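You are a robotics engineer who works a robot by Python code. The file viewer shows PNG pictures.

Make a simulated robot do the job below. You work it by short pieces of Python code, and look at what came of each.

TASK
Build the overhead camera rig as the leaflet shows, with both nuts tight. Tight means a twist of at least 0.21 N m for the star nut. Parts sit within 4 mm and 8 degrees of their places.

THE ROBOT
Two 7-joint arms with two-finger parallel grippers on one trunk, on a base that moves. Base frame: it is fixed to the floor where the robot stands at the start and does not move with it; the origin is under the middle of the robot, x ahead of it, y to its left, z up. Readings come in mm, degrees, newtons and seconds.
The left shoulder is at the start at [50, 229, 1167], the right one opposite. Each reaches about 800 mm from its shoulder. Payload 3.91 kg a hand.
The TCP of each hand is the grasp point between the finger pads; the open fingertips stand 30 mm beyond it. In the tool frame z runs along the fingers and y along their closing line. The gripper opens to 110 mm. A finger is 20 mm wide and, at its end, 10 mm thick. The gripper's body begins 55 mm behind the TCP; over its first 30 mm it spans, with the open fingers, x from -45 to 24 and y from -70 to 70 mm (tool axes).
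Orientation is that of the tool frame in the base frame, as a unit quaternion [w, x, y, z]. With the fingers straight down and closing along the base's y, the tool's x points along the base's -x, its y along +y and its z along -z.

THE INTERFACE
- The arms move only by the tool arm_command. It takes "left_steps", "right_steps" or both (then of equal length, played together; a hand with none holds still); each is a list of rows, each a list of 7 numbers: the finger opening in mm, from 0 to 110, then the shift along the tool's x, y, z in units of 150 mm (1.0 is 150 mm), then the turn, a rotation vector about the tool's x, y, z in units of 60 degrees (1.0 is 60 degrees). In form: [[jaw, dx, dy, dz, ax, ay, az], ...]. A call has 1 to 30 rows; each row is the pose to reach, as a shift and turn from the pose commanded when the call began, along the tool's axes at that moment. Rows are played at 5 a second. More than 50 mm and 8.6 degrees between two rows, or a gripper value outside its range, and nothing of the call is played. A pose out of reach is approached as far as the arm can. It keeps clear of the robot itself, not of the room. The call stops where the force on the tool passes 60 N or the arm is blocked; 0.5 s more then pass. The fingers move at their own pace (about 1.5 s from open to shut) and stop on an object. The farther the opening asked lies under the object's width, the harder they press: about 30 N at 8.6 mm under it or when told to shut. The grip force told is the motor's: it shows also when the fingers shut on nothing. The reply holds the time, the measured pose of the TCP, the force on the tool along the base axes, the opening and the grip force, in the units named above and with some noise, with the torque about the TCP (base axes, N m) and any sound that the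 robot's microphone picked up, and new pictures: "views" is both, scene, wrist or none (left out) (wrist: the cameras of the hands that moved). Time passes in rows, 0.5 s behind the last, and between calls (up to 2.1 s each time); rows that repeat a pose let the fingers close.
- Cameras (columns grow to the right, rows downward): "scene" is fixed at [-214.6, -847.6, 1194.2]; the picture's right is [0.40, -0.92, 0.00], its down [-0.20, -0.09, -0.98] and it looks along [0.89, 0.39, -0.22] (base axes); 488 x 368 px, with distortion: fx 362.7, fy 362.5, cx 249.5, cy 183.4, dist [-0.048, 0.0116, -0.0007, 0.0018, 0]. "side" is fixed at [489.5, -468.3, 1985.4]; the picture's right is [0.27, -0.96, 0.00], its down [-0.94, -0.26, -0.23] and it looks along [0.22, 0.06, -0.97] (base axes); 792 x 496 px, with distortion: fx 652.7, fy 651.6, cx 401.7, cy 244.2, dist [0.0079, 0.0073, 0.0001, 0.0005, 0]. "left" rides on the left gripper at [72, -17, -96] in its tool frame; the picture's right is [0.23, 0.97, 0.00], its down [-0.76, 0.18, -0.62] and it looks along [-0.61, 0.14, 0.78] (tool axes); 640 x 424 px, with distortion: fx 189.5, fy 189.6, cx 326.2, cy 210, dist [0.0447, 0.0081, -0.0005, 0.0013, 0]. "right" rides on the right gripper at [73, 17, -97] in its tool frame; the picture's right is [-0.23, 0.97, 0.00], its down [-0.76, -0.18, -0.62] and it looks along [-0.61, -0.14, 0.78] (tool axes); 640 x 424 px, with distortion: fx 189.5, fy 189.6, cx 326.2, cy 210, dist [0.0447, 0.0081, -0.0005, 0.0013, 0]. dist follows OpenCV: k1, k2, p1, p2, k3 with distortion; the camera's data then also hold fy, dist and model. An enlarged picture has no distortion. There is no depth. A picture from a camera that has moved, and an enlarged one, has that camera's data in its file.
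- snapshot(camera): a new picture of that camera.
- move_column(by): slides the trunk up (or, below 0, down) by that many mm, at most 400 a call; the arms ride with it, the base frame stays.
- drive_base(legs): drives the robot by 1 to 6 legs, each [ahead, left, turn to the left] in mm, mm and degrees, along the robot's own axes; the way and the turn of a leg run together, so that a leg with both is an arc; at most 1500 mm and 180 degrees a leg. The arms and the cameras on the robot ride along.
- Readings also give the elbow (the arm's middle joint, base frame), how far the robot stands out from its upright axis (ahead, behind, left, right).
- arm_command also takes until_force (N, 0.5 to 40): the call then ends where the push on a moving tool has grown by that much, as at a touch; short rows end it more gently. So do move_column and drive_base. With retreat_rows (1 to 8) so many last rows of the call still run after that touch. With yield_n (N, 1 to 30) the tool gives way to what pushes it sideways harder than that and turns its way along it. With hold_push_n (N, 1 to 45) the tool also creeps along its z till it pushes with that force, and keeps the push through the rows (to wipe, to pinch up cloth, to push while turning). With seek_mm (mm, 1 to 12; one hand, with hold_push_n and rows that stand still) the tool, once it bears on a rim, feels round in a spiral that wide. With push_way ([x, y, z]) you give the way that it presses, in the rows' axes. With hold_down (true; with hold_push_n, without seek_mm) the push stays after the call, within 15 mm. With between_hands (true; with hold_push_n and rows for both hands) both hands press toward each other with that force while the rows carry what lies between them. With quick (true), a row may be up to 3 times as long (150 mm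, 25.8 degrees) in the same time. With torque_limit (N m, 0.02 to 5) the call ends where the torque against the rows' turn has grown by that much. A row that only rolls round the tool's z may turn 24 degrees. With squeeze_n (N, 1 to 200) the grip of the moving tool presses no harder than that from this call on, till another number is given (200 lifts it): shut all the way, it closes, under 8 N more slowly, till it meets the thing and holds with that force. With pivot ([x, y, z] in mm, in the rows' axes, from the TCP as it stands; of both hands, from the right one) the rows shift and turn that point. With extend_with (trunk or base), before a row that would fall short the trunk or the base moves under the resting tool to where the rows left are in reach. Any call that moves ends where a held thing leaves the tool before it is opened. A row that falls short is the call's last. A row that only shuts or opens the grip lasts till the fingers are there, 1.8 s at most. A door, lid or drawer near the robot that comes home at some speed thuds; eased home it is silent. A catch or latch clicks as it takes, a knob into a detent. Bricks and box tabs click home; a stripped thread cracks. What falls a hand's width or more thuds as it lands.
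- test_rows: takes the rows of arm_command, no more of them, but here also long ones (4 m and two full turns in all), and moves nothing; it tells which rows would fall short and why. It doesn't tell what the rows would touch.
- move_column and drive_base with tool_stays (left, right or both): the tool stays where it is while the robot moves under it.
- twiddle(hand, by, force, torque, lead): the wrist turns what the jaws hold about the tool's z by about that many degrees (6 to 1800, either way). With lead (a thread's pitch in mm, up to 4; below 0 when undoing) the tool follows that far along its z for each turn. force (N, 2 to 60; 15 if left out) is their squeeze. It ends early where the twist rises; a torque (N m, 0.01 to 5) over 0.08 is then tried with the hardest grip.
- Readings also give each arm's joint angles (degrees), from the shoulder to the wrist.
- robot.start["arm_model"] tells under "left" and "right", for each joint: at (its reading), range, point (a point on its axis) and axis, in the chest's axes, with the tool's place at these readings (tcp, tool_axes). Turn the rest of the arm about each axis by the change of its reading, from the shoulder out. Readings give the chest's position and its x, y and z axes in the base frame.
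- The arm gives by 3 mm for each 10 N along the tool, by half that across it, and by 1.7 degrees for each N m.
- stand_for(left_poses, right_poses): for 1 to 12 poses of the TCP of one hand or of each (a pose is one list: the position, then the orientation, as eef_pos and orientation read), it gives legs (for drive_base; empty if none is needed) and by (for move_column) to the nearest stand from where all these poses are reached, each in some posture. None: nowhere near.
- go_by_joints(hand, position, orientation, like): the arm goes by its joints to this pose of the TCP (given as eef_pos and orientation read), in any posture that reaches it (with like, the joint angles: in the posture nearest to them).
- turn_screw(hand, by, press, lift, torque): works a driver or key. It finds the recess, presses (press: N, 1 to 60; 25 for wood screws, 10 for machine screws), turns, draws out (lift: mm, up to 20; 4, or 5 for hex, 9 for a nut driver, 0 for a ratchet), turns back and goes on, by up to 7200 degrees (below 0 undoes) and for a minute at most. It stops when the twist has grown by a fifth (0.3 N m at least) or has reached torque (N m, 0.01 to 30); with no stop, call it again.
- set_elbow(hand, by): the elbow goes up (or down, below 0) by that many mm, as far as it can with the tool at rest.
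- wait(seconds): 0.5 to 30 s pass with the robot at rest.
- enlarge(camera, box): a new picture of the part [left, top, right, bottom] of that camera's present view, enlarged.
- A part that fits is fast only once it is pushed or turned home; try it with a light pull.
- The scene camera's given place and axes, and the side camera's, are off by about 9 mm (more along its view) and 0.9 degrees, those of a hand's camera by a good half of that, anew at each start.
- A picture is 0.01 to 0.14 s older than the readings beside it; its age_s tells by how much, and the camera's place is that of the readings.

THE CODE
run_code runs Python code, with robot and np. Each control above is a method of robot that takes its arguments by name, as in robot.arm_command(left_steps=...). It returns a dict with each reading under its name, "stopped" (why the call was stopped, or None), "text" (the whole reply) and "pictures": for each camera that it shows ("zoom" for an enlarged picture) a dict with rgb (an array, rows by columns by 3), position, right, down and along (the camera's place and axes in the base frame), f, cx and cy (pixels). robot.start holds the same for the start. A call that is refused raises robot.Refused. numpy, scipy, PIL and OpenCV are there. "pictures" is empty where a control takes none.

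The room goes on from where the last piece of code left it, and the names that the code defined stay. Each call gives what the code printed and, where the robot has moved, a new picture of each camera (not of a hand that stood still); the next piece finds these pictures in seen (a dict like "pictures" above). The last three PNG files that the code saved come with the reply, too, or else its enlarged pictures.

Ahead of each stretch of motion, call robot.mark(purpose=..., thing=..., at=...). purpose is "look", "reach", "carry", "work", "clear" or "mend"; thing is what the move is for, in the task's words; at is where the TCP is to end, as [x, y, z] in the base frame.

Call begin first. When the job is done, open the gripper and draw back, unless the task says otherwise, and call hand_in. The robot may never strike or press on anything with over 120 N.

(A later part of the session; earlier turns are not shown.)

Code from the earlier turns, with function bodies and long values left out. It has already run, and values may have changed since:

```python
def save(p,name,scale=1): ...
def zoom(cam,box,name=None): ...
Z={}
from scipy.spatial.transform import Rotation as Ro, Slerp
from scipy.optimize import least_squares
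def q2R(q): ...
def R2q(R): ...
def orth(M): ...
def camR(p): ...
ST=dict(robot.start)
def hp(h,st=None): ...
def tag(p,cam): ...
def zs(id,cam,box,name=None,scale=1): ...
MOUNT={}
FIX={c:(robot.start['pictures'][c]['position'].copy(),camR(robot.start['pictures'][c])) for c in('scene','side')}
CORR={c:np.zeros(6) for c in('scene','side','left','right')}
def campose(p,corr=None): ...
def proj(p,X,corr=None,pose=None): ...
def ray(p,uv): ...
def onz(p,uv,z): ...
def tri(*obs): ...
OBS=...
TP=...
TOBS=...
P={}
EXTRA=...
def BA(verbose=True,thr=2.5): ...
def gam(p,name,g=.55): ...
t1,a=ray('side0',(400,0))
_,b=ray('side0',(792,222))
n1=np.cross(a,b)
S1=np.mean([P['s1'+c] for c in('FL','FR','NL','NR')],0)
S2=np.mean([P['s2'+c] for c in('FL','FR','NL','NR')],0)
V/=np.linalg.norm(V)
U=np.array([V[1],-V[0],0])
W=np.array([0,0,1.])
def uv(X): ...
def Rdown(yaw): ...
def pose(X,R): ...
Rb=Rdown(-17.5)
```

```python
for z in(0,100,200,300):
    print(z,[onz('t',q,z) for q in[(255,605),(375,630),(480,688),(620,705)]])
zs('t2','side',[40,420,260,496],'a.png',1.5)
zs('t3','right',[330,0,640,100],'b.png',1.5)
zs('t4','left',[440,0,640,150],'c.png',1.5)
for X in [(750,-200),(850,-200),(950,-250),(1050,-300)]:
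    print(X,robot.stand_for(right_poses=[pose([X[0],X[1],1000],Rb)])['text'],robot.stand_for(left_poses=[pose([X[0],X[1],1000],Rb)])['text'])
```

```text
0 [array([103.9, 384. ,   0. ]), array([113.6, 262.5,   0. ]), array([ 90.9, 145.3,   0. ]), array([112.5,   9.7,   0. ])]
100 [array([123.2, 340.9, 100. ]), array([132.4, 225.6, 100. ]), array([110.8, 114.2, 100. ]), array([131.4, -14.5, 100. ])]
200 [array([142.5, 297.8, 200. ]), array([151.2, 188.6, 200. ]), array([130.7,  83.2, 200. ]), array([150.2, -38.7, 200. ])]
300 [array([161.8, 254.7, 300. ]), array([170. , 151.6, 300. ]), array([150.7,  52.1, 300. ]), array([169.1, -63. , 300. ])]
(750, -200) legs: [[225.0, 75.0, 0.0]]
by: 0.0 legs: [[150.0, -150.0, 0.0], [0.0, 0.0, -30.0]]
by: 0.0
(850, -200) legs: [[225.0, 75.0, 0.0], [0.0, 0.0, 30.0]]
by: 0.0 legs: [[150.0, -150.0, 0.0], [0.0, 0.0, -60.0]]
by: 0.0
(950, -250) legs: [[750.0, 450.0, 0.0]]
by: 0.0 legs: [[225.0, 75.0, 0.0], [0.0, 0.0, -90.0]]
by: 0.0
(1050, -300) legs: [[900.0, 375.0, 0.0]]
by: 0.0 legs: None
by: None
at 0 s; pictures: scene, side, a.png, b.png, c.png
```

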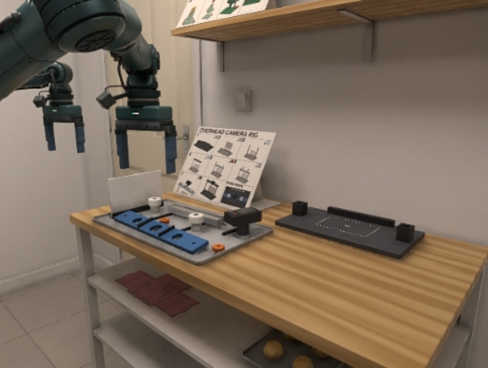

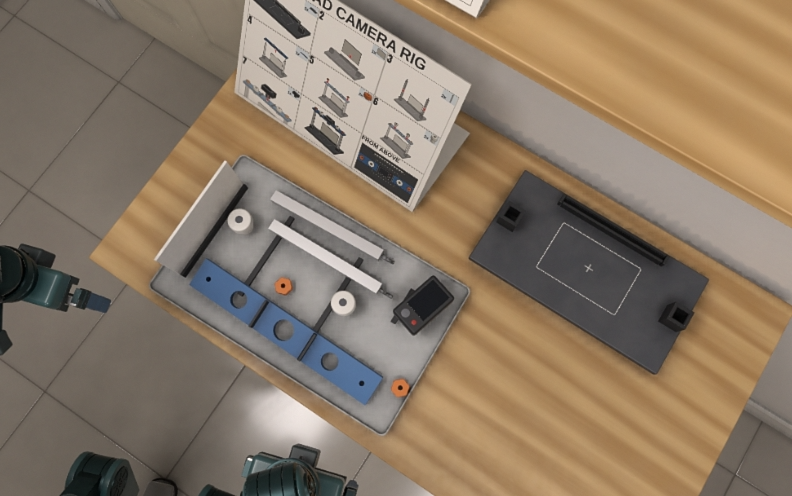

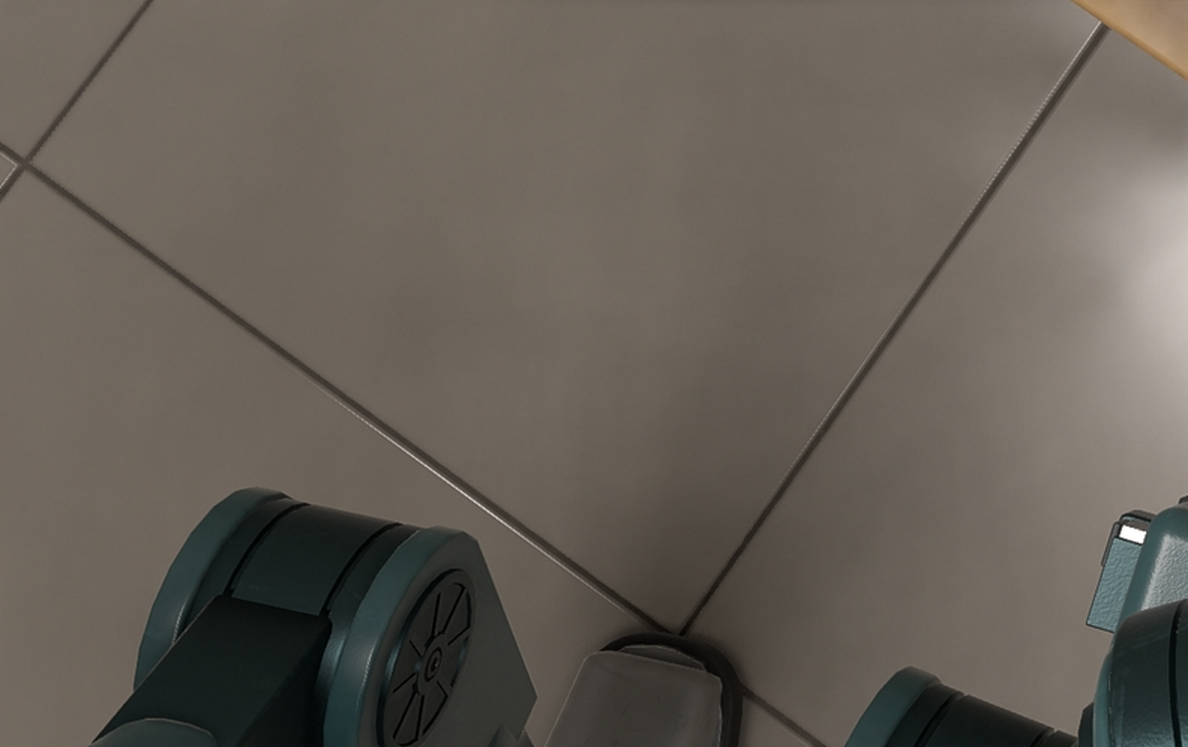

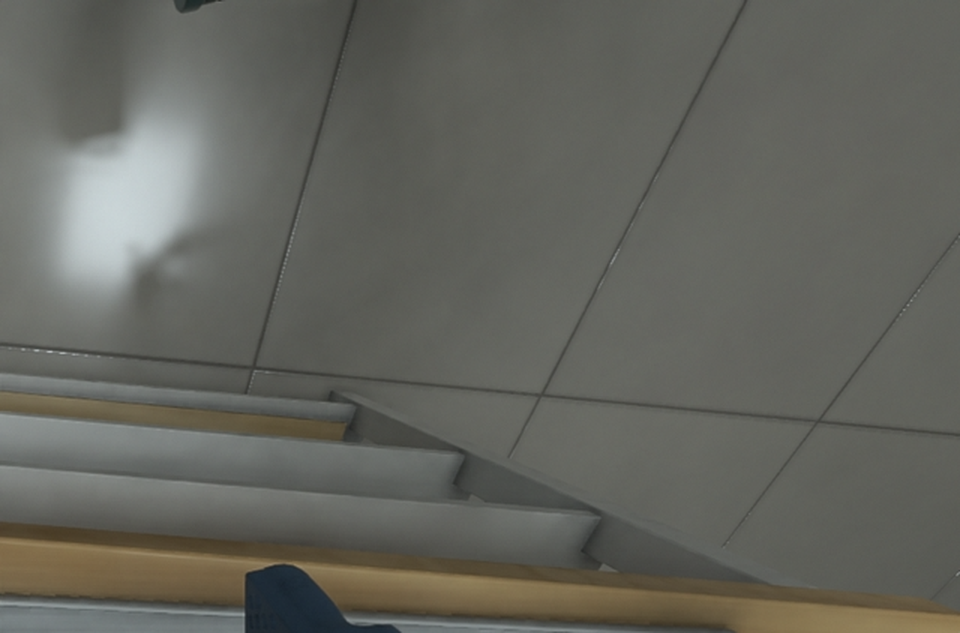

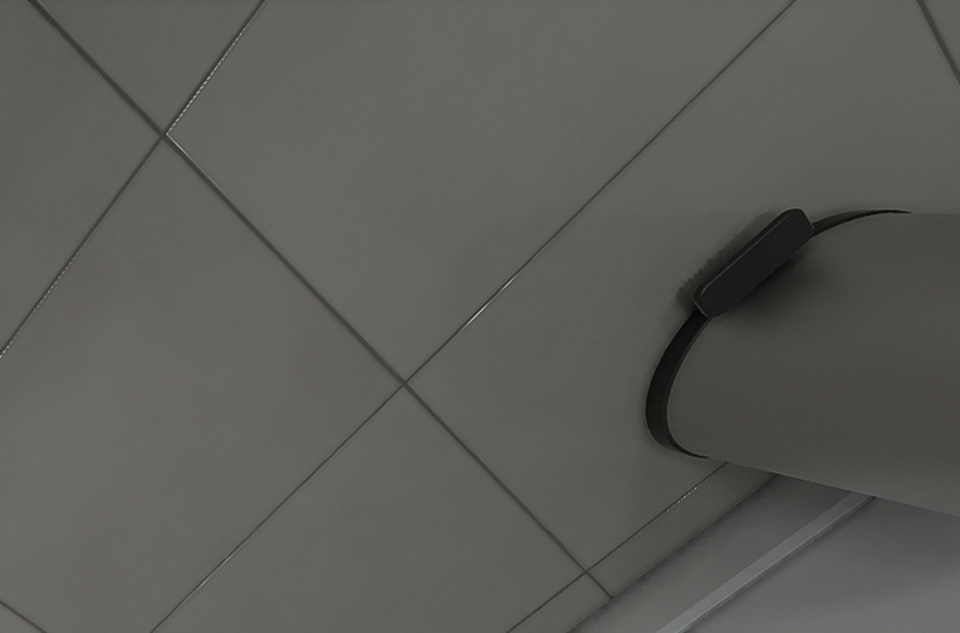

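```python
def B(u,v,z): return u*U+v*V+z*W
M_=np.array([U,V,W]).T
print('door floor',[uv(onz('side0',q,0)) for q in[(92,0),(160,42),(224,78)]])
zs('w1','side',[620,200,792,420],'a.png',1.5)
zs('w2','scene',[400,215,488,368],'b.png',2)
zs('w3','scene',[160,0,400,130],'c.png',2)
for a,b in[((299,275),(248,270)),((646,284),(541,277)),((752,279),(683,272))]:
    out=[]
    for pid,h,q in(('scR','right',a),('scL','left',b)):
        t,d=ray(pid,q);T,R=Z[pid]['hands'][h];out.append((R.T@(t-T),R.T@d))
    A=sum(np.eye(3)-np.outer(d,d) for t,d in out);bb=sum((np.eye(3)-np.outer(d,d))@t for t,d in out);print(np.linalg.solve(A,bb))
```

```text
door floor [array([1143.4, 1330.7,    0. ]), array([1144. , 1036.9,    0. ]), array([1154.9,  775.9,    0. ])]
[ 23.7  53.4 -74.2]
[ 23.3 -55.9 -74.6]
[-23.4 -53.9 -74.1]
at 0 s; pictures: a.png, b.png, c.png
```

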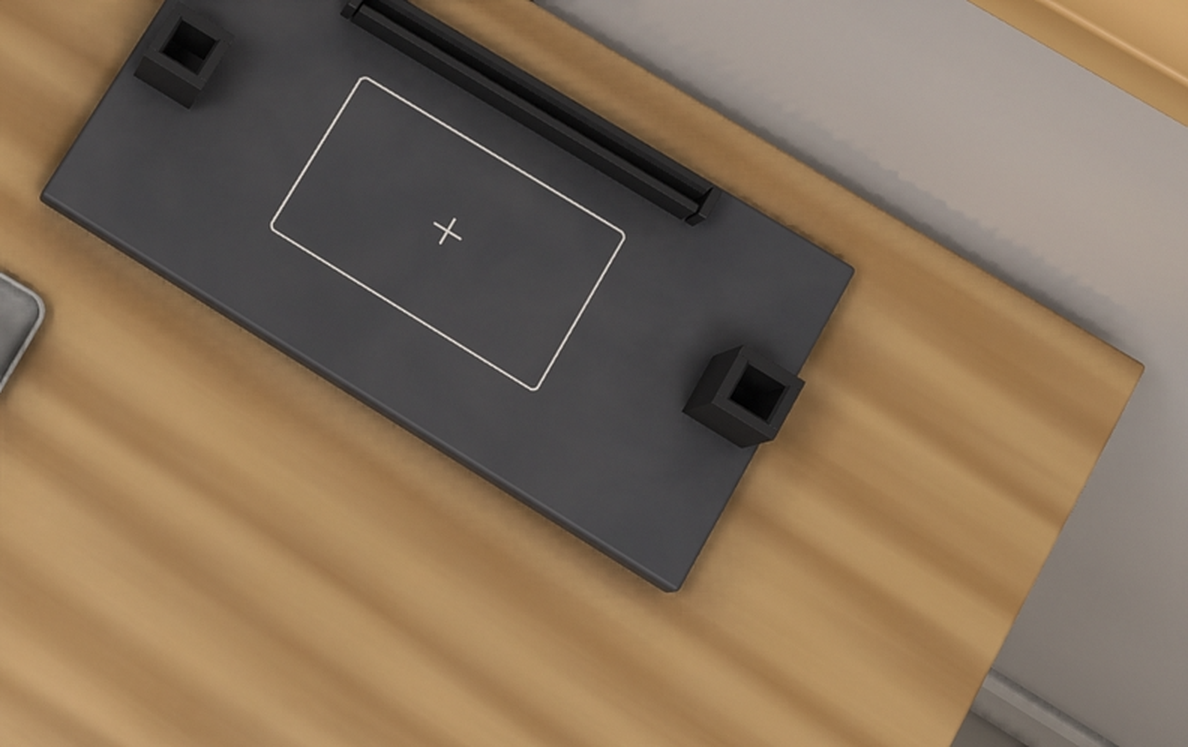

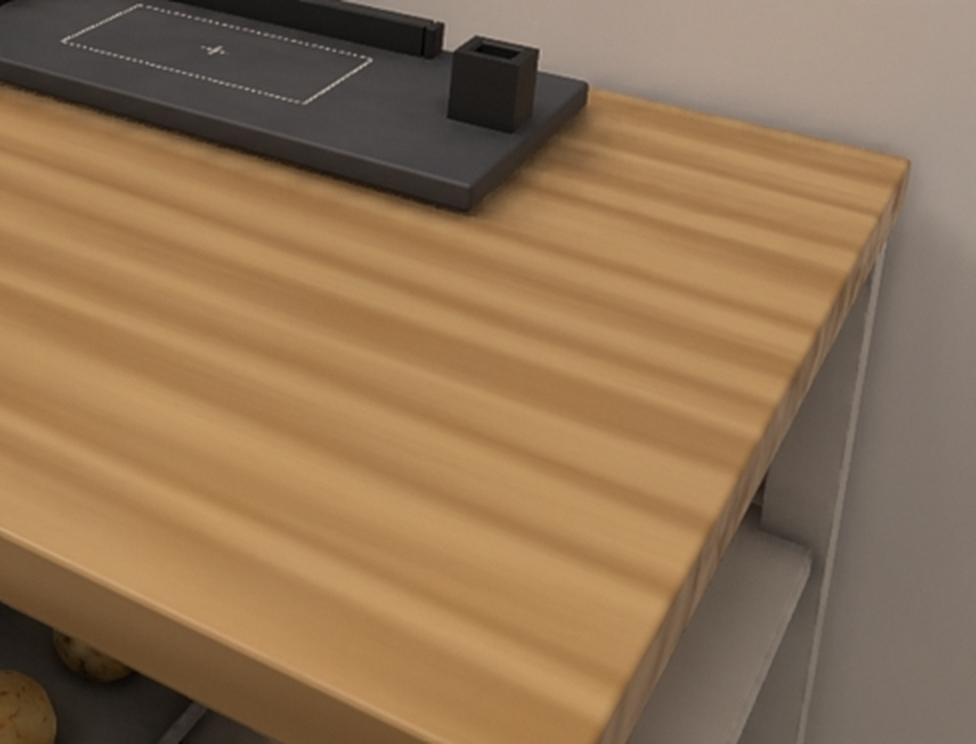

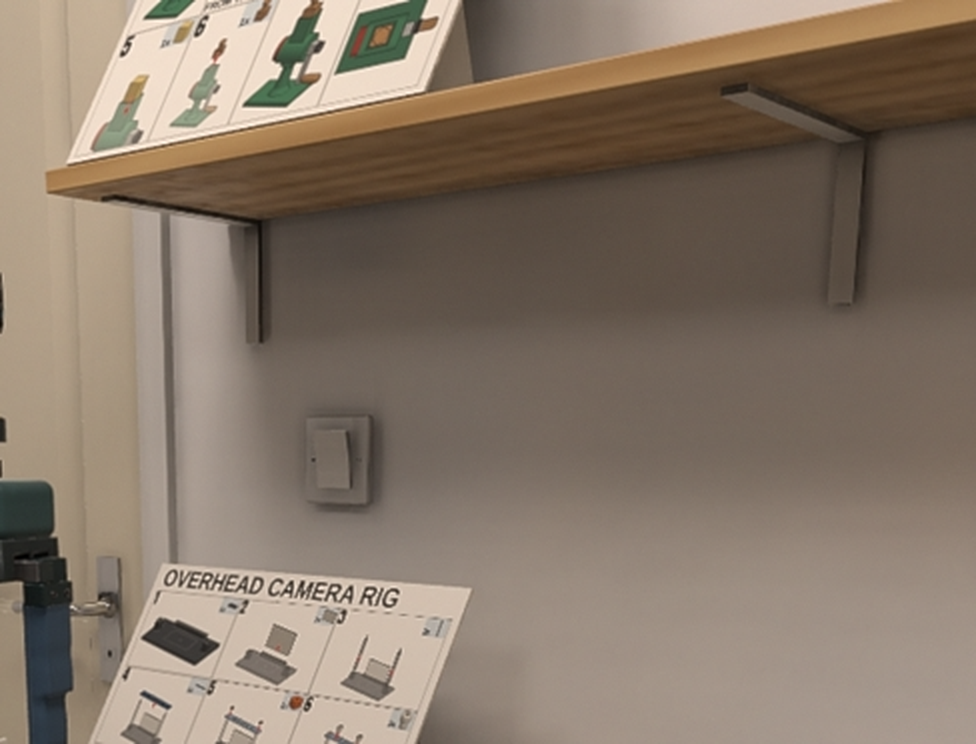

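```python
X,e=tri(('w1',(1145,367)),('w2',(912,160)));print('table corner',uv(X),e)
print('skirting floor',uv(onz('w1',(1000,733),0)))
def onu(p,q,u):
    t,d=ray(p,q);return t+d*(u-t@U)/(d@U)
def onv(p,q,v):
    t,d=ray(p,q);return t+d*(v-t@V)/(d@V)
print('shelf front low',[uv(onu('w3',q,904)) for q in[(47,192),(500,108),(975,20)]])
print('shelf back low',[uv(onz('w3',q,1427)) for q in[(270,220),(600,171),(970,117)]])
print('bracket',[uv(onz('w3',q,1427)) for q in[(722,87),(748,83),(866,132)]],uv(onu('w3',(840,305),1150)))
print('switch',uv(onu('w3',(340,460),1150)))
print('table front',[uv(onz('t',q,820)) for q in[(264,28),(700,335),(1187,668)]])
print('tray rim',[uv(onz('t',q,835)) for q in[(443,115),(800,345),(1138,556)]],[uv(onz('sdP2',q,835)) for q in[(430,8),(990,350),(790,740)]],uv(onz('sdP1',(370,2),835)))
AM=robot.start['arm_model']
def fk(q,h='right',full=False):
    m=AM[h];R=np.eye(3);t=np.zeros(3);pts=[];ax=[]
    for i in range(7):
        p=np.array(m['point'][i]);a=np.array(m['axis'][i]);a=a/np.linalg.norm(a)
        pts.append(R@p+t);ax.append(R@a)
        th=np.radians(q[i]-m['at'][i]);K=np.array([[0,-a[2],a[1]],[a[2],0,-a[0]],[-a[1],a[0],0]]);Ri=np.eye(3)+np.sin(th)*K+(1-np.cos(th))*K@K
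        t=t+R@(p-Ri@p);R=R@Ri
    T=R@np.array(m['tcp'])+t;Rt=R@np.array(m['tool_axes']).T
    return (T,Rt,np.array(pts),np.array(ax)) if full else (T,Rt)
def Rz(a):return Ro.from_euler('z',a,degrees=True).as_matrix()
def ik(X,R,q0,stand,h='right',it=60,center=.03):
    c=np.array([stand[0],stand[1],stand[3]]);Rc=Rz(stand[2]);X=Rc.T@(X-c);R=Rc.T@R
    lim=np.array(AM[h]['range']);q=np.array(q0,float);mid=lim.mean(1);hw=(lim[:,1]-lim[:,0])/2
    for k in range(it):
        T,Rt,pts,ax=fk(q,h,True)
        e=np.r_[(X-T)/300,Ro.from_matrix(R@Rt.T).as_rotvec()]
        J=np.vstack([np.cross(ax,T-pts).T/300,ax.T]);Ji=J.T@np.linalg.inv(J@J.T+1e-3*np.eye(6))
        g=-((q-mid)/hw)**5;g[3]=0
        dq=Ji@e+(center*(np.eye(7)-np.linalg.pinv(J)@J)@g*5 if k<it-8 else 0)
        dq=np.degrees(dq);dq*=min(1,15/max(1e-9,np.abs(dq).max()));q=np.clip(q+dq,lim[:,0],lim[:,1])
    T,Rt,pts,ax=fk(q,h,True)
    return q,np.linalg.norm(X-T)+300*np.linalg.norm(Ro.from_matrix(R@Rt.T).as_rotvec()),pts@Rc.T+c
H0=np.degrees(np.arctan2(U[1],U[0]))
def Rtool(z,x):
    z=M_@np.array(z,float);z/=np.linalg.norm(z);x=M_@np.array(x,float);x-=z*(x@z);x/=np.linalg.norm(x);return np.array([x,np.cross(z,x),z]).T
s=lambda a:np.sin(np.radians(a));c=lambda a:np.cos(np.radians(a))
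sn,cs=s,c
TESTS={
'bd pick cam-v':(B(670,160,950),Rtool([0,0,-1],[0,-1,0])),'bd pick cam+v':(B(670,160,950),Rtool([0,0,-1],[0,1,0])),
}
TESTS={'bd pick cam-u':(B(670,160,950),Rtool([0,0,-1],[-1,0,0])),'bd pick cam+u':(B(670,160,950),Rtool([0,0,-1],[1,0,0])),
'bd place cam+v':(B(1058,-448,965),Rtool([0,0,-1],[0,1,0])),'bd place cam-v':(B(1058,-448,965),Rtool([0,0,-1],[0,-1,0])),
'post pick cam-v':(B(790,-30,860),Rtool([0,.5,-.87],[0,-1,0])),'post pick cam+v':(B(790,-30,860),Rtool([0,.5,-.87],[0,1,0])),
'post S2 camup':(B(960,-613,1010),Rtool([.87,0,-.5],[0,0,1])),'post S2 camdn':(B(960,-613,1010),Rtool([.87,0,-.5],[0,0,-1])),
'post S1 camup':(B(960,-284,1010),Rtool([.87,0,-.5],[0,0,1])),'post S1 camdn':(B(960,-284,1010),Rtool([.87,0,-.5],[0,0,-1])),
'br pick cam-v':(B(585,-58,865),Rtool([.22,0,-1],[0,-1,0])),'br pick cam+v':(B(585,-58,865),Rtool([.22,0,-1],[0,1,0])),
'br place cam-v':(B(978,-448,1135),Rtool([0,0,-1],[0,-1,0])),'br place cam+v':(B(978,-448,1135),Rtool([0,0,-1],[0,1,0])),
'n2 pick':(B(620,-282,860),Rtool([0,0,-1],[-1,0,0])),'n1 pick':(B(654,-11,860),Rtool([0,0,-1],[-1,0,0])),
'nut S2':(B(978,-613,1140),Rtool([0,0,-1],[-1,0,0])),'nut S1':(B(978,-284,1140),Rtool([0,0,-1],[-1,0,0])),'l1':(B(707,115,887),Rtool([0,0,-1],[-1,0,0]))}
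def mkstand(u,v,th,z):
    p=B(u,v,0);return (p[0],p[1],th+H0,z)
stand=mkstand(265,-390,60,1217)
print(stand,uv(np.array([stand[0],stand[1],stand[3]])+Rz(stand[2])@[50,-229,0]))
for k,(X,R) in TESTS.items():
    best=None
    for j7 in(-120,0,120):
        q,e,pts=ik(X,R,[20,80,0,60,-70,80,j7],stand)
        if best is None or e<best[1]-.5:best=(q,e,pts)
    print(k,best[0],round(best[1],1),uv(best[2][3]))
```

```text
table corner [1120.  -793.   820.2] [0.4, 0.4]
skirting floor [ 1125.4 -1171.2     0. ]
shelf front low [array([ 904. ,  251.8, 1428.3]), array([ 904. , -253.6, 1428.2]), array([ 904. , -571.2, 1428. ])]
shelf back low [array([1137.3,  199.4, 1427. ]), array([1130.6, -190.7, 1427. ]), array([1128.2, -491.2, 1427. ])]
bracket [array([ 944.1, -399.3, 1427. ]), array([ 945.4, -416.7, 1427. ]), array([1128.3, -417.3, 1427. ])] [1150.  -397.8 1310.5]
switch [1150.   115.7 1193.2]
table front [array([505.5, 320.3, 820. ]), array([502.3, -14.3, 820. ]), array([ 503.4, -356.5,  820. ])]
tray rim [array([524. , 188.3, 835. ]), array([530.8, -70.1, 835. ]), array([ 539.9, -299.7,  835. ])] [array([ 826.9, -130.9,  835. ]), array([ 829.6, -288.7,  835. ]), array([ 725.7, -298.1,  835. ])] [819.8  92.8 835. ]
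(np.float64(134.7227842362327), np.float64(-451.85702540475955), np.float64(42.40653198355977), 1217) [ 488.3 -461.2 1217. ]
bd pick cam-u [  80.    -5.8  -72.4   17.  -112.4   85.   -98.1] 49.4 [ 596.6 -173.9 1169.4]
bd pick cam+u [  82.2  -12.8  -70.2    2.  -113.5   82.2   74.8] 48.5 [ 561.2 -161.1 1183.3]
bd place cam+v [-52.3 110.8   2.8  48.2 -42.3  64.9 -72.4] 0.0 [ 789.  -519.4 1269. ]
bd place cam-v [-52.3 111.6   0.9  48.2 -40.1  64.3 106.9] 0.0 [ 789.2 -516.3 1271.1]
post pick cam-v [  28.    26.9  -16.4   80.6 -138.1   73.7  159.8] 0.0 [ 679.6 -400.7  979.8]
post pick cam+v [  46.9   46.8  -58.8   80.6 -115.7   53.    -3. ] 0.0 [ 759.5 -420.2 1071. ]
post S2 camup [ -25.7   19.4   76.8  115.3 -149.6   62.6    5.1] 0.0 [ 533.5 -625.6  957.3]
post S2 camdn [ -50.4   26.2   70.4  115.3 -149.    49.9 -149.7] 0.0 [ 519.7 -714.4 1039.7]
post S1 camup [  33.5   81.7  -50.4  112.6 -163.8   83.5  100.7] 0.0 [ 773.9 -575.7 1174.1]
post S1 camdn [ -41.3  123.9   -0.1  112.6 -147.9   67.4  -43.5] 0.0 [ 775.8 -477.9 1333.7]
br pick cam-v [  79.9   24.4 -107.8   95.5 -110.9   78.3 -132.8] 0.0 [ 726.7 -270.3 1160.3]
br pick cam+v [-66.  147.   46.  102.8 -96.6  56.2  56.6] 270.2 [ 749.3 -322.8 1313.2]
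br place cam-v [ -25.9   84.6   53.5   77.2 -101.8  115.   131. ] 3.8 [ 759.4 -612.1 1199.8]
br place cam+v [ 11.  117.9 -28.   77.2 -59.6  82.4 -54.4] 0.0 [ 725.1 -607.9 1354.7]
n2 pick [  25.3   67.   -59.3  133.4 -127.1   83.2  -58. ] 0.0 [ 763.5 -541.9 1097.6]
n1 pick [  70.    27.6  -89.    75.1 -105.2   77.5  -71. ] 0.0 [ 731.  -293.2 1120. ]
nut S2 [  47.9  118.5  -57.    69.1  -70.6   91.7 -163.4] 0.0 [ 685.4 -680.7 1314.5]
nut S1 [ 105.7   71.5  -89.8   66.2  -91.6  105.8 -125.5] 0.0 [ 793.9 -507.4 1248.7]
l1 [  76.2   -7.2  -73.6    3.9 -109.7   77.1 -108.7] 23.7 [ 587.1 -174.5 1149.5]
at 0 s; pictures: none, as the robot has not moved
```

```python
LOG=[]
def upd(r,show=True):
    for k,v in r.items():
        if k!='pictures': ST[k]=v
    LOG.append({k:v for k,v in r.items() if k!='pictures'})
    if show:
        t,R=hp('right');Rr=M_.T@R
        print('stop:',r.get('stopped'),'| t',r.get('time_s'),'tcp',uv(t),'z',np.round(Rr[:,2],3).tolist(),'x',np.round(Rr[:,0],3).tolist())
        print('  F',uv(np.array(ST['right_ft_force'])),'T',np.round(uv(np.array(ST['right_wrist_torque'])),2).tolist(),'gap',ST['right_finger_gap'],ST['right_finger_force'],'q',ST['right_joint angles'],'elb',uv(np.array(ST['right_elbow'])),'chest',uv(np.array(ST['chest position'])))
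        known=set(robot.start.keys())
        ex={k:v for k,v in r.items() if k not in known}
        if ex: print('  extra',ex)
    return r
def drive_to(u,v,th,**kw):
    x,y,h=ST['robot x, y, heading'];p=B(u,v,0);d=Rz(-h)@np.array([p[0]-x,p[1]-y,0]);a=th+H0-h
    k=1 if abs(a)<1e-3 else np.radians(a/2)/np.sin(np.radians(a/2))
    w=Rz(-a/2)@d*k;print('leg',w[:2],a)
    return upd(robot.drive_base(legs=[[float(w[0]),float(w[1]),float(a)]],**kw))
def mark(p,t,X): robot.mark(purpose=p,thing=t,at=[float(a) for a in X])
BDc=(P['pN']+P['pF'])/2
mark('reach','backdrop',BDc)
r=drive_to(205,-270,75);print(r['text'])
```

```text
leg [ -56.9 -348.6] 57.20653198355977
stop: None | t 3.7 tcp [ 652.6  -23.2 1080.5] z [-0.003, -0.0, -1.0] x [-0.259, -0.966, 0.001]
  F [-0.  -0.2  0.6] T [-0.03, 0.01, 0.03] gap 110.1 0.1 q [-8.9, 115.4, 14.5, 116.7, -65.5, 82.8, -149.6] elb [ 715.9 -314.9 1300.2] chest [ 202.7 -269.4 1166.9]
time_s: 3.7
left_eef_pos: [346.7, 123.0, 1078.0]
left_orientation: [0.0, -0.48, 0.878, -0.001]
left_ft_force: [0.0, 0.4, -0.2]
left_wrist_torque: [0.02, 0.0, 0.01]
left_finger_gap: 110.0
left_finger_force: 0.2
left_joint angles: [103.6, 16.3, -91.2, 78.4, -77.8, 95.1, -117.5]
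left_elbow: [47.8, 131.4, 1234.1]
right_eef_pos: [615.1, -219.4, 1080.5]
right_orientation: [-0.001, -0.48, 0.877, 0.001]
right_ft_force: [-0.1, -0.2, 0.6]
right_wrist_torque: [-0.03, 0.02, 0.03]
right_finger_gap: 110.1
right_finger_force: 0.1
right_joint angles: [-8.9, 115.4, 14.5, 116.7, -65.5, 82.8, -149.6]
right_elbow: [587.2, -516.6, 1300.2]
trunk travel left (down, up): [-387.0, 116.0]
robot x, y, heading: [109.3, -318.0, 57.5]
stands out: [546.0, 295.0, 357.0, 580.0]
chest position: [111.8, -318.1, 1166.9]
chest axes: [[0.5408, 0.8412, -0.0002], [-0.8412, 0.5408, -0.0001], [0.0, 0.0002, 1.0]]
at 4 s; pictures: scene, right, left, side
```

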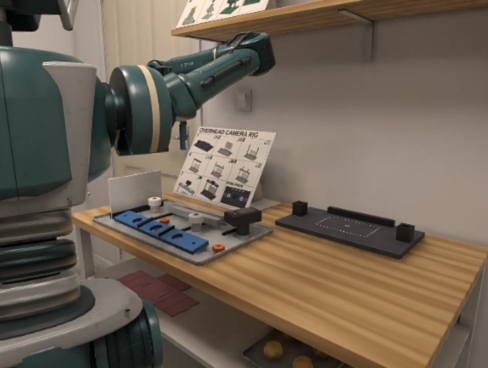

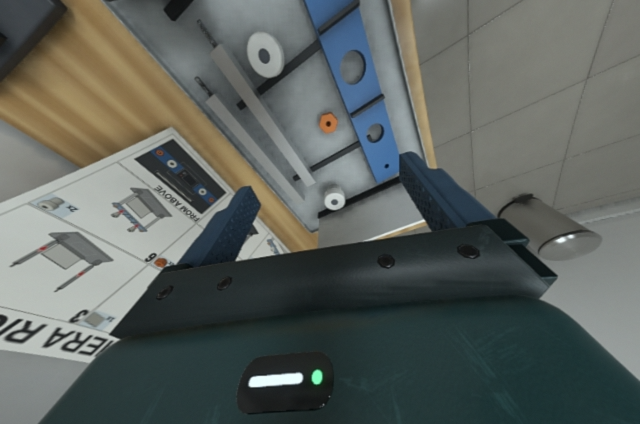

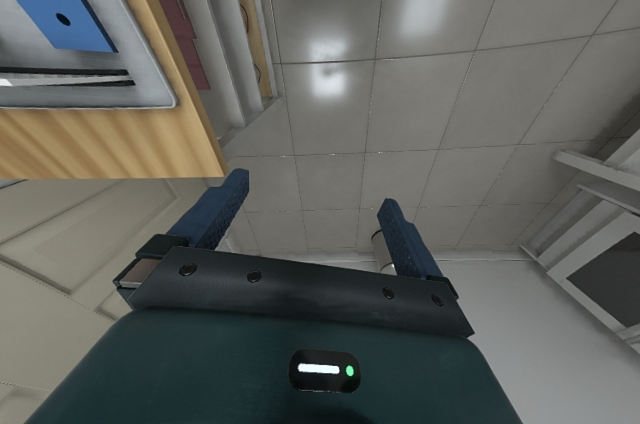

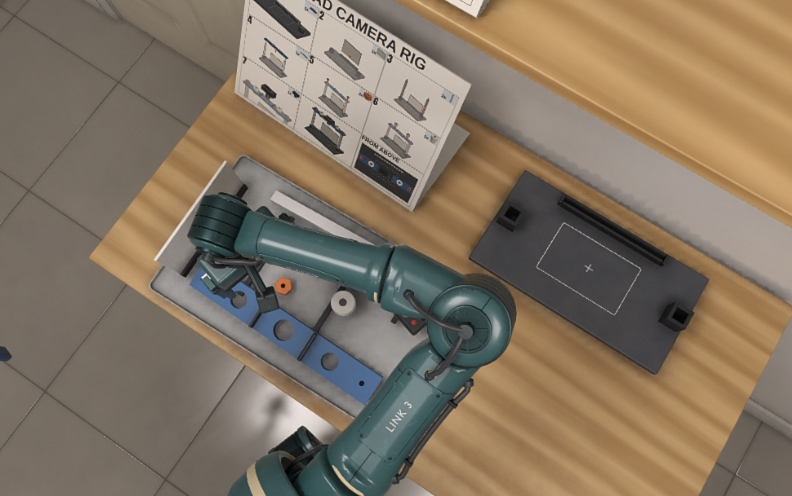

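```python
for h in('left','right'):
    p=seen[h];t,R=hp(h);print(h,R.T@(p['position']-t),np.degrees(Ro.from_matrix(MOUNT[h][1].T@R.T@camR(p)).as_rotvec()).round(2).tolist())
for z in(400,450,500,600):print('knee',[uv(onz('side0',q,z)) for q in[(303,426),(322,445)]])
for v in(-220,-270,-320,-370):print('hip',uv(onv('scene0',(163,345),v)))
zs('rC','right',[175,5,305,125],'a.png',1.5)
zs('rD','right',[270,105,430,255],'b.png',1.5)
zs('rE','right',[0,0,100,80],'c.png',1.5)
```

```text
left [ 73.9 -16.  -97. ] [-0.08, -0.02, 0.1]
right [ 71.1  16.1 -98.7] [-0.06, -0.28, -0.12]
knee [array([ 428.3, -131.9,  400. ]), array([ 417.7, -193.3,  400. ])]
knee [array([ 433.9, -137.2,  450. ]), array([ 423.6, -196.7,  450. ])]
knee [array([ 439.5, -142.6,  500. ]), array([ 429.6, -200.1,  500. ])]
knee [array([ 450.7, -153.3,  600. ]), array([ 441.4, -207. ,  600. ])]
hip [ 482.7 -220.   601.8]
hip [ 449.5 -270.   645.9]
hip [ 416.4 -320.   689.9]
hip [ 383.2 -370.   734. ]
at 4 s; pictures: a.png, b.png, c.png
```

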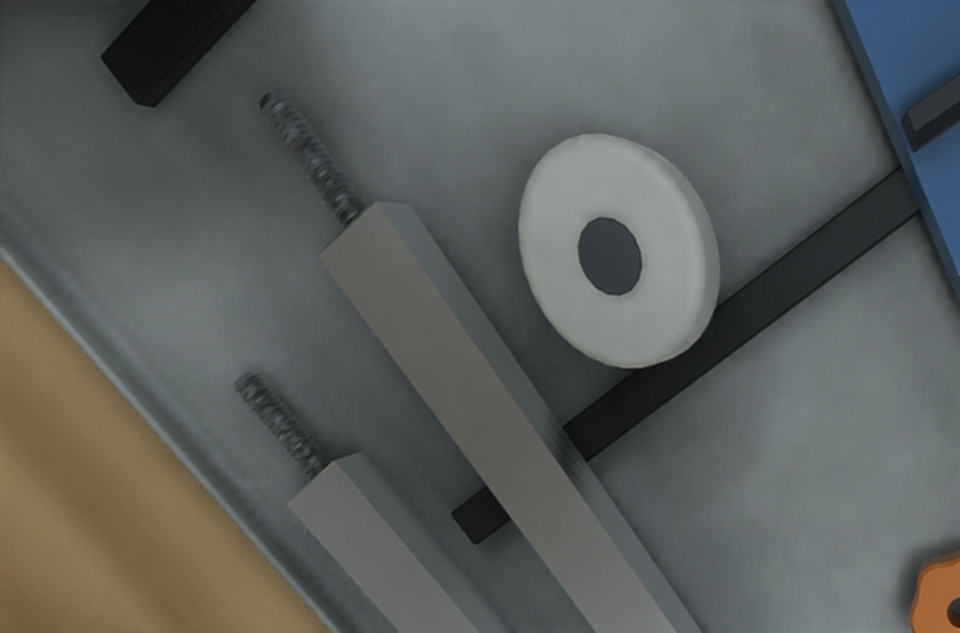

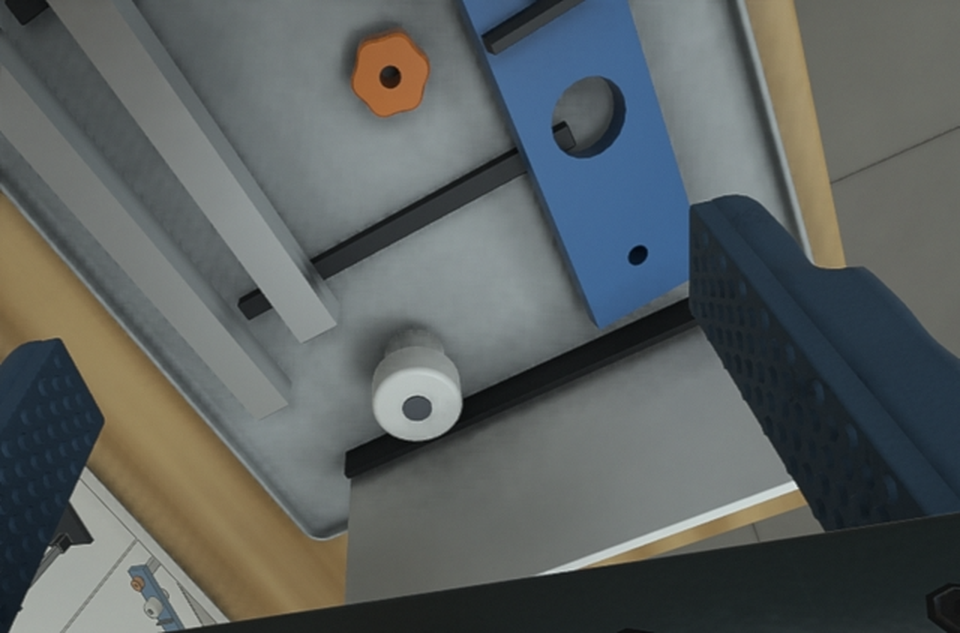

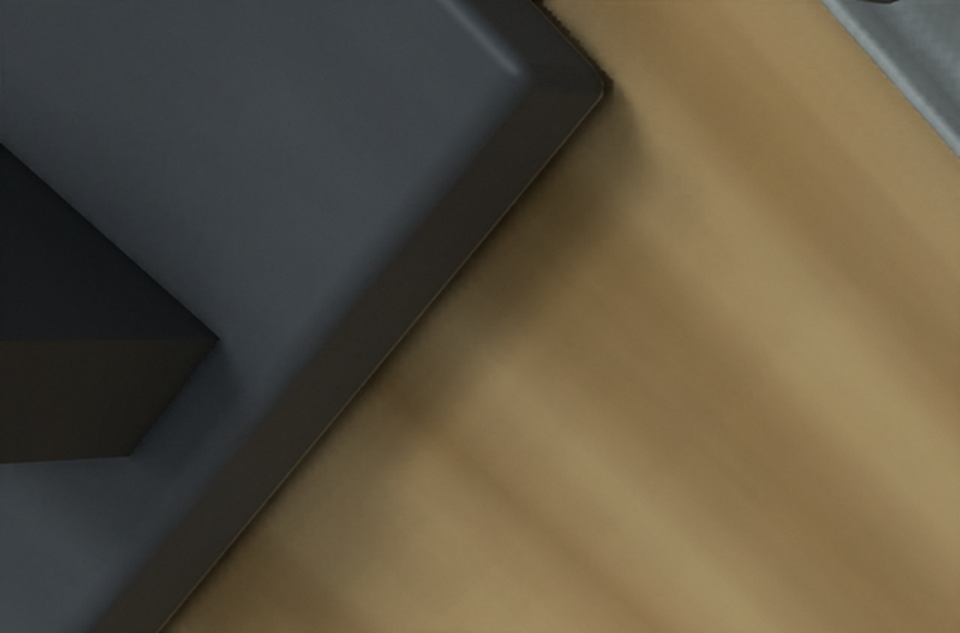

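```python
new={'l2':('rC',610,256),'aNR':('rC',377,201),'aFR':('rC',320,256),'cNR':('rC',334,461),'aNRb':('rC',411,205),'cNRb':('rC',360,452),
'n1':('rD',390,77),'hL':('rD',638,255),'l1':('rD',417,408),'bFL':('rD',600,329),'aNL':('rD',337,325),'aFL':('rD',301,343),'cNL':('rD',288,404),'cFL':('rD',255,420),'s1bNL':('rE',220,339)}
def add(new):
    for n,o in (new.items() if isinstance(new,dict) else new):
        p=Z[o[0]]
        if n in P:
            x=CORR[p['cam']];R0=camR(p);alt=(p['position']+R0@x[:3],R0@Ro.from_rotvec(np.radians(x[3:])).as_matrix())
            print(n,proj(p,P[n])-o[1:],proj(p,P[n],pose=alt)-o[1:])
        OBS.setdefault(n,[]).append(o)
add(new)
BA(['pN','pF','X','s1NL','s2NL','n1','aNL','cNL'])
a=zs('sdBD','side',[150,155,240,270],'a.png',1.5)
zs('lC','left',[0,40,150,130],'b.png',1.5)
```

```text
l2 [-8.2 -1.1] [  0.  -11.3]
aNR [-13.5  -4.4] [ -5.6 -14.1]
aFR [-13.8  -4.9] [ -6.  -14.1]
cNR [-10.3  -1.1] [-2.7 -8.8]
aNRb [-11.7  -2.8] [ -3.8 -12.1]
cNRb [-5.4 -3.9] [  2.2 -11.3]
n1 [-4.   0.8] [ 2.3 -4.3]
hL [-4.7  1.9] [ 2.3 -1.7]
l1 [-4.4  2. ] [ 1.1 -1.2]
bFL [-5.3  0.7] [ 1.2 -2.5]
aNL [-4.9  1.5] [ 0.5 -2. ]
aFL [-4.5  1.5] [ 0.7 -2.1]
cNL [-4.1  1.3] [ 0.9 -2. ]
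cFL [-2.4  1.7] [ 2.5 -1.5]
s1bNL [-47.3 -13.8] [-29.2 -24.6]
cost 39.291283044919155 376 []
scene [5.51, 3.49, -20.96, -0.66, 0.12, -0.09]
side [2.79, 0.32, 5.96, -0.07, -0.44, -0.06]
left [5.23, -6.12, -10.54, 0.44, 0.05, 0.21]
right [1.83, 0.31, 3.28, 0.5, 0.02, -0.31]
pN [591.  -23.3 953. ] [0.5 0.5 0.7]
pF [781.2 -76.9 952.1] [0.9 0.8 1.2]
X [ 795.4 -722.3  836.5] [1.1 1.3 0.9]
s1NL [ 834.2 -544.   875.5] [0.7 1.  0.9]
s2NL [ 735.1 -857.6  875.6] [0.9 1.3 0.9]
n1 [ 618.6 -208.8  840.9] [0.5 0.5 0.7]
aNL [ 710.4 -152.7  850.2] [0.5 0.5 0.7]
cNL [ 764.6 -136.6  842.2] [0.6 0.5 0.8]
at 4 s; pictures: a.png, b.png
```

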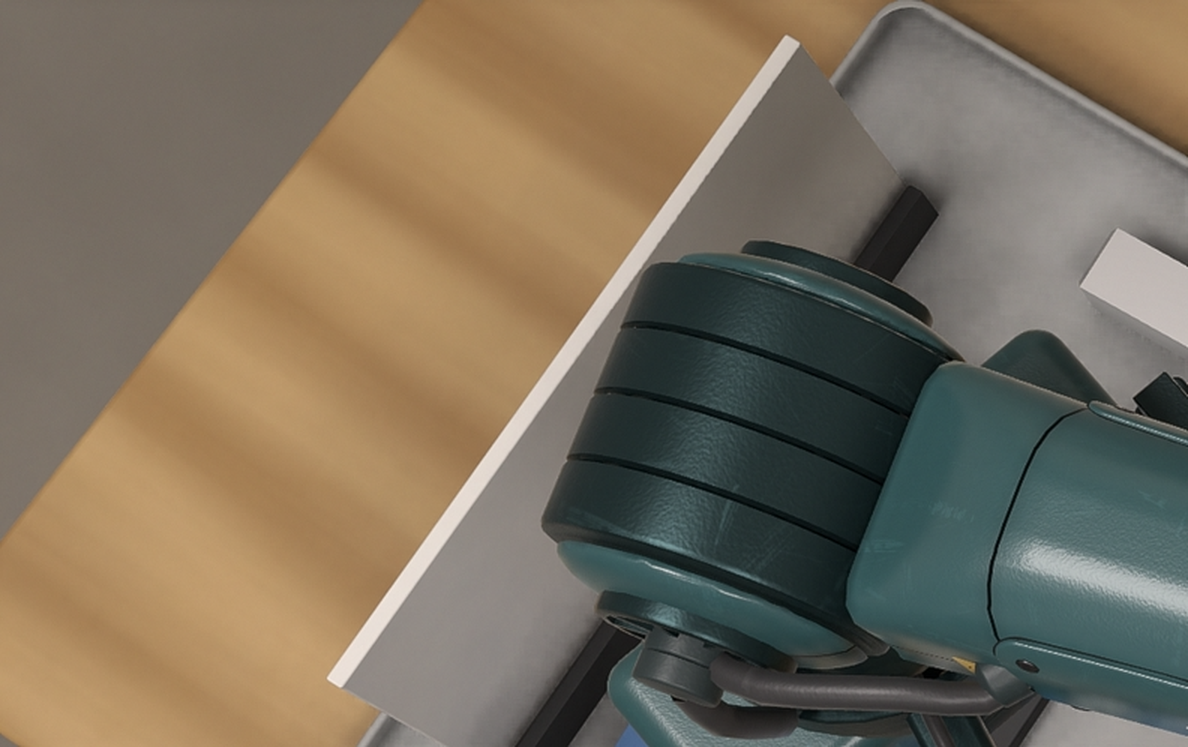

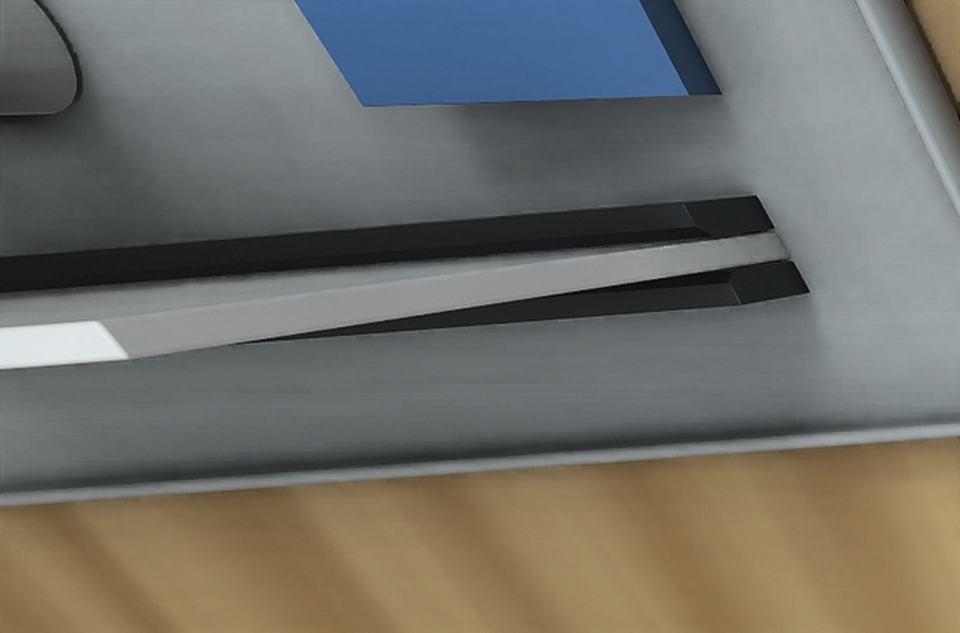

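```python
for k in Z: Z[k]['fr']=3.7 if k in('rC','rD','rE','sdBD','lC') else 0.0
def tag(p,cam):
    p['cam']=cam;p['hands']={h:hp(h) for h in('left','right')};p['fr']=ST['time_s'];return p
FR={}
def hand_of(p,h,F=None):
    t,R=p['hands'][h];x=(FR if F is None else F).get((h,p['fr']))
    return (t,R) if x is None else (t+x[:3],Ro.from_rotvec(np.radians(x[3:])).as_matrix()@R)
def campose(p,corr=None,F=None):
    c=p['cam'];x=(corr or CORR)[c]
    if c in FIX: t0,R0=FIX[c]
    else:
        t,R=hand_of(p,c,F); t0=t+R@MOUNT[c][0];R0=R@MOUNT[c][1]
    return t0+R0@x[:3],R0@Ro.from_rotvec(np.radians(x[3:])).as_matrix()
TT={}
def BA(verbose=True,thr=2.5):
    cams=list(CORR);names=list(OBS);tn=list(TOBS)
    for n in names:
        if n not in P: P[n]=tri(*[(o[0],o[1:3]) for o in OBS[n]])[0]
    fr=sorted({(Z[o[0]]['cam'],Z[o[0]]['fr']) for n in names for o in OBS[n] if Z[o[0]]['cam'] not in FIX}|{(o[1],Z[o[0]]['fr']) for n in tn for o in TOBS[n]})
    blocks=[(0,c,CORR[c]) for c in cams]+[(1,n,P[n]) for n in names]+[(2,n,np.array(TT.get(n,TP[n][0]),float)) for n in tn]+[(3,f,FR.get(f,np.zeros(6))) for f in fr]
    x0=np.concatenate([b[2] for b in blocks])
    def un(x):
        o=[{},{},{},{}];i=0
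        for g,n,v in blocks:o[g][n]=x[i:i+len(v)];i+=len(v)
        return o
    byp={}
    for n in names:
        for o in OBS[n]:byp.setdefault(o[0],[]).append((n,None,o[1:3]))
    for n in tn:
        for o in TOBS[n]:byp.setdefault(o[0],[]).append((n,o[1],o[2:4]))
    def res(x,lab=None):
        C,Q,T,F=un(x);r=[]
        for pid,l in byp.items():
            p=Z[pid];cp=campose(p,C,F);hs={h:hand_of(p,h,F) for h in {a[1] for a in l} if h}
            X=np.array([Q[n] if h is None else hs[h][0]+hs[h][1]@T[n] for n,h,_ in l]);s=p.get('scale',1)
            d=(X-cp[0])@cp[1][:,2];sg=np.hypot(.8*s,.15*p['f']*s/d)[:,None]
            e=(proj(p,X,pose=cp)-np.array([a[2] for a in l]))/sg;r.append(e.ravel())
            if lab is not None:lab+=[(a[0],pid,(ee*g).round(1).tolist()) for a,ee,g in zip(l,e,sg) if np.abs(ee).max()>thr]
        for n in tn:r.append((T[n]-TP[n][0])/TP[n][1])
        for c in cams:r.append(C[c]/((1 if c in FIX else .55)*np.array([6,6,12,.6,.6,.6])))
        for f in fr:r.append(F[f]/np.array([.45,.45,.45,.12,.12,.12]))
        for f in EXTRA:r.append(f(Q,T))
        return np.concatenate(r)
    s=least_squares(res,x0,loss='soft_l1',f_scale=2,max_nfev=12,ftol=1e-4)
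    C,Q,T,F=un(s.x);CORR.update(C);P.update(Q);TT.update(T);FR.update(F);lab=[];res(s.x,lab)
    sd=np.sqrt(np.diag(np.linalg.inv(s.jac.T@s.jac)));SQ=un(sd)[1]
    print('cost',round(s.cost,1),len(s.fun),lab)
    for n in (names if verbose is True else verbose):print(n,uv(P[n]),SQ[n])
    print({f:np.round(F[f],2).tolist() for f in fr[-2:]})
OBS['pN'][0]=('sdBD',335,683);OBS['pF'][0]=('sdBD',792.5,38.5)
add({'pN':('lC',115,340),'bFL':('lC',364,106),'bNL':('lC',688,95)})
EXTRA.append(lambda P,T:[(P['pN'][2]-P['pF'][2])/.2]+[(P[a][2]-P['aNL'][2])/.2 for a in('aFL','aNR','aFR')]+[(P[a][2]-P['cNL'][2])/.2 for a in('cFL','cNR')])
import time;t0=time.time()
BA(['pN','pF','X','s1NL','s2NL','n1','aNL','cNL','cNRb','bNL']);print(time.time()-t0)
print('thick',np.linalg.norm(onz('sdBD',(327,678),953)-onz('sdBD',(343,688),953)),'bottom',uv(onz('lC',(782,246),823.5)))
CMD=list(hp('right'));JAW=[110.]
def ang(Ra,Rb):return np.degrees(np.linalg.norm(Ro.from_matrix(Ra.T@Rb).as_rotvec()))
def lerp(a,b,f):
    return (a[0]+(b[0]-a[0])*f,a[1]@Ro.from_rotvec(Ro.from_matrix(a[1].T@b[1]).as_rotvec()*f).as_matrix(),a[2]+(b[2]-a[2])*f)
def plan(wps,v=45,w=8,blend=40,a0=.3,a1=.25):
    pts=[(CMD[0],CMD[1],JAW[0])]
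    for p in wps: pts.append((np.array(p[0],float),pts[-1][1] if len(p)<2 or p[1] is None else p[1],pts[-1][2] if len(p)<3 else p[2]))
    dist=lambda a,b:max(np.linalg.norm(a[0]-b[0])/v,ang(a[1],b[1])/w,1e-6)
    D=[pts[0]];cur=pts[0]
    for i in range(1,len(pts)):
        if i<len(pts)-1:
            bl=blend[i-1] if isinstance(blend,list) else blend
            a=lerp(pts[i],pts[i-1],min(.5,bl/v/dist(pts[i],pts[i-1])));b=lerp(pts[i],pts[i+1],min(.5,bl/v/dist(pts[i],pts[i+1])))
            D+=[lerp(cur,a,f) for f in np.linspace(0,1,9)[1:]]+[lerp(lerp(a,pts[i],f),lerp(pts[i],b,f),f) for f in np.linspace(0,1,13)[1:]];cur=b
        else: D+=[lerp(cur,pts[i],f) for f in np.linspace(0,1,9)[1:]]
    S=np.r_[0,np.cumsum([dist(a,b) for a,b in zip(D,D[1:])])];L=S[-1];n=1
    while True:
        st=np.minimum(1,np.minimum(a0*np.arange(1,n+1),a1*np.arange(n,0,-1)))
        if st.sum()>=L:break
        n+=1
    out=[]
    for x in np.cumsum(st)*L/st.sum():
        i=min(np.searchsorted(S,x)-1,len(D)-2);out.append(lerp(D[i],D[i+1],min(1,(x-S[i])/(S[i+1]-S[i]))))
    return out
def rows(ps):
    t,R=CMD
    return [[float(np.clip(j,0,110))]+(R.T@(X-t)/150).tolist()+(np.degrees(Ro.from_matrix(R.T@Q).as_rotvec())/60).tolist() for X,Q,j in ps]
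def test(ps):print(len(ps),'rows:',robot.test_rows(right_steps=rows(ps))['text'])
def run(ps,**kw):
    r=robot.arm_command(right_steps=rows(ps),**kw);upd(r);JAW[0]=ps[-1][2]
    t,R=hp('right');e=t-ps[-1][0]
    print('  err',uv(e),np.round(uv(np.degrees(Ro.from_matrix(R@ps[-1][1].T).as_rotvec())),2).tolist())
    if r['stopped'] or 'hold_push_n' in kw or 'yield_n' in kw or np.linalg.norm(e)>4: CMD[:]=[t,R]
    else: CMD[:]=[ps[-1][0],ps[-1][1]]
    return r
def stand_now():
    c=ST['chest position'];a=ST['chest axes'][0];return (c[0],c[1],np.degrees(np.arctan2(a[1],a[0])),c[2])
BDc=(P['pN']+P['pF'])/2;d=uv(P['pN']-P['pF']);d[2]=0
Rbd=Rtool([0,0,-1],d);print(uv(BDc),d)
ps=plan([(BDc+W*70,Rbd,30)]);test(ps)
print(ik(BDc+W*70,Rbd,[100,30,-90,70,-80,85,-100],stand_now())[:2])
```

```text
pN [-4.  -1.2] [-9.5 -1.5]
bFL [ 6.8 -1.9] [ 1.5 -2.7]
bNL [7.1 1.8] [2.2 0.4]
cost 44.2 412 [('cNRb', 'rC', [4.7, -1.3])]
pN [570.  156.9 952.6] [0.5 0.5 0.6]
pF [768.4 163.3 952.6] [0.8 0.7 0.6]
X [ 976.5 -448.1  836.6] [1.3 1.3 1.1]
s1NL [ 959.6 -266.4  875.6] [1. 1. 1.]
s2NL [ 959.7 -595.3  875.7] [1.3 1.4 1. ]
n1 [653.1 -11.8 840.7] [0.7 0.5 0.7]
aNL [723.5  69.2 850.7] [0.7 0.6 0.7]
cNL [770.4 100.9 842.6] [0.8 0.7 0.8]
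cNRb [ 784.7 -126.4  823.2] [0.8 0.7 0.9]
bNL [563.7 130.7 835.5] [0.7 0.5 0.8]
{('right', 0.0): [0.06, 0.19, -0.51, 0.03, 0.01, 0.05], ('right', 3.7): [0.22, -0.06, 0.16, -0.04, -0.03, -0.12]}
2.1745858192443848
thick 4.914807961872583 bottom [570.8 156.9 823.5]
[669.2 160.1 952.6] [-198.3   -6.4    0. ]
12 rows: every row is in reach
(array([100.9,  50.4, -98.8,  77.6, -83.2,  91.2, -80.3]), np.float64(4.3011719286505946e-13))
at 4 s; pictures: scene, side
```

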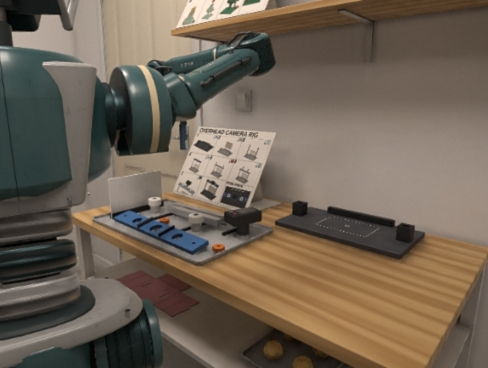

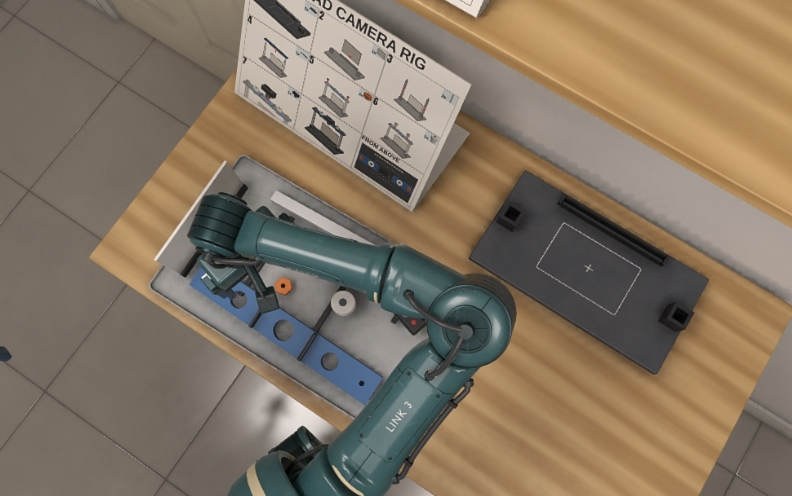

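```python
G=BDc+W*2
ps=plan([(BDc+W*75,Rbd,24),(G,Rbd,24)]);test(ps)
mark('reach','backdrop',G)
r=run(ps)
```

```text
14 rows: every row is in reach
stop: None | t 6.9 tcp [671.  159.6 953.9] z [0.002, 0.0, -1.0] x [-1.0, -0.028, -0.002]
  F [-0.2 -0.1  1.1] T [-0.01, 0.02, 0.0] gap 25.4 0.0 q [-60.6, 141.9, 32.8, 77.7, -55.7, 61.7, -87.9] elb [ 671.1 -112.8 1276.9] chest [ 202.9 -269.7 1167.1]
  extra {"right joints allow a turn about the tool's z of": [260.0, -80.0]}
  err [ 1.7 -0.5 -0.7] [0.02, -0.11, -0.24]
at 7 s; pictures: scene, right, side
```

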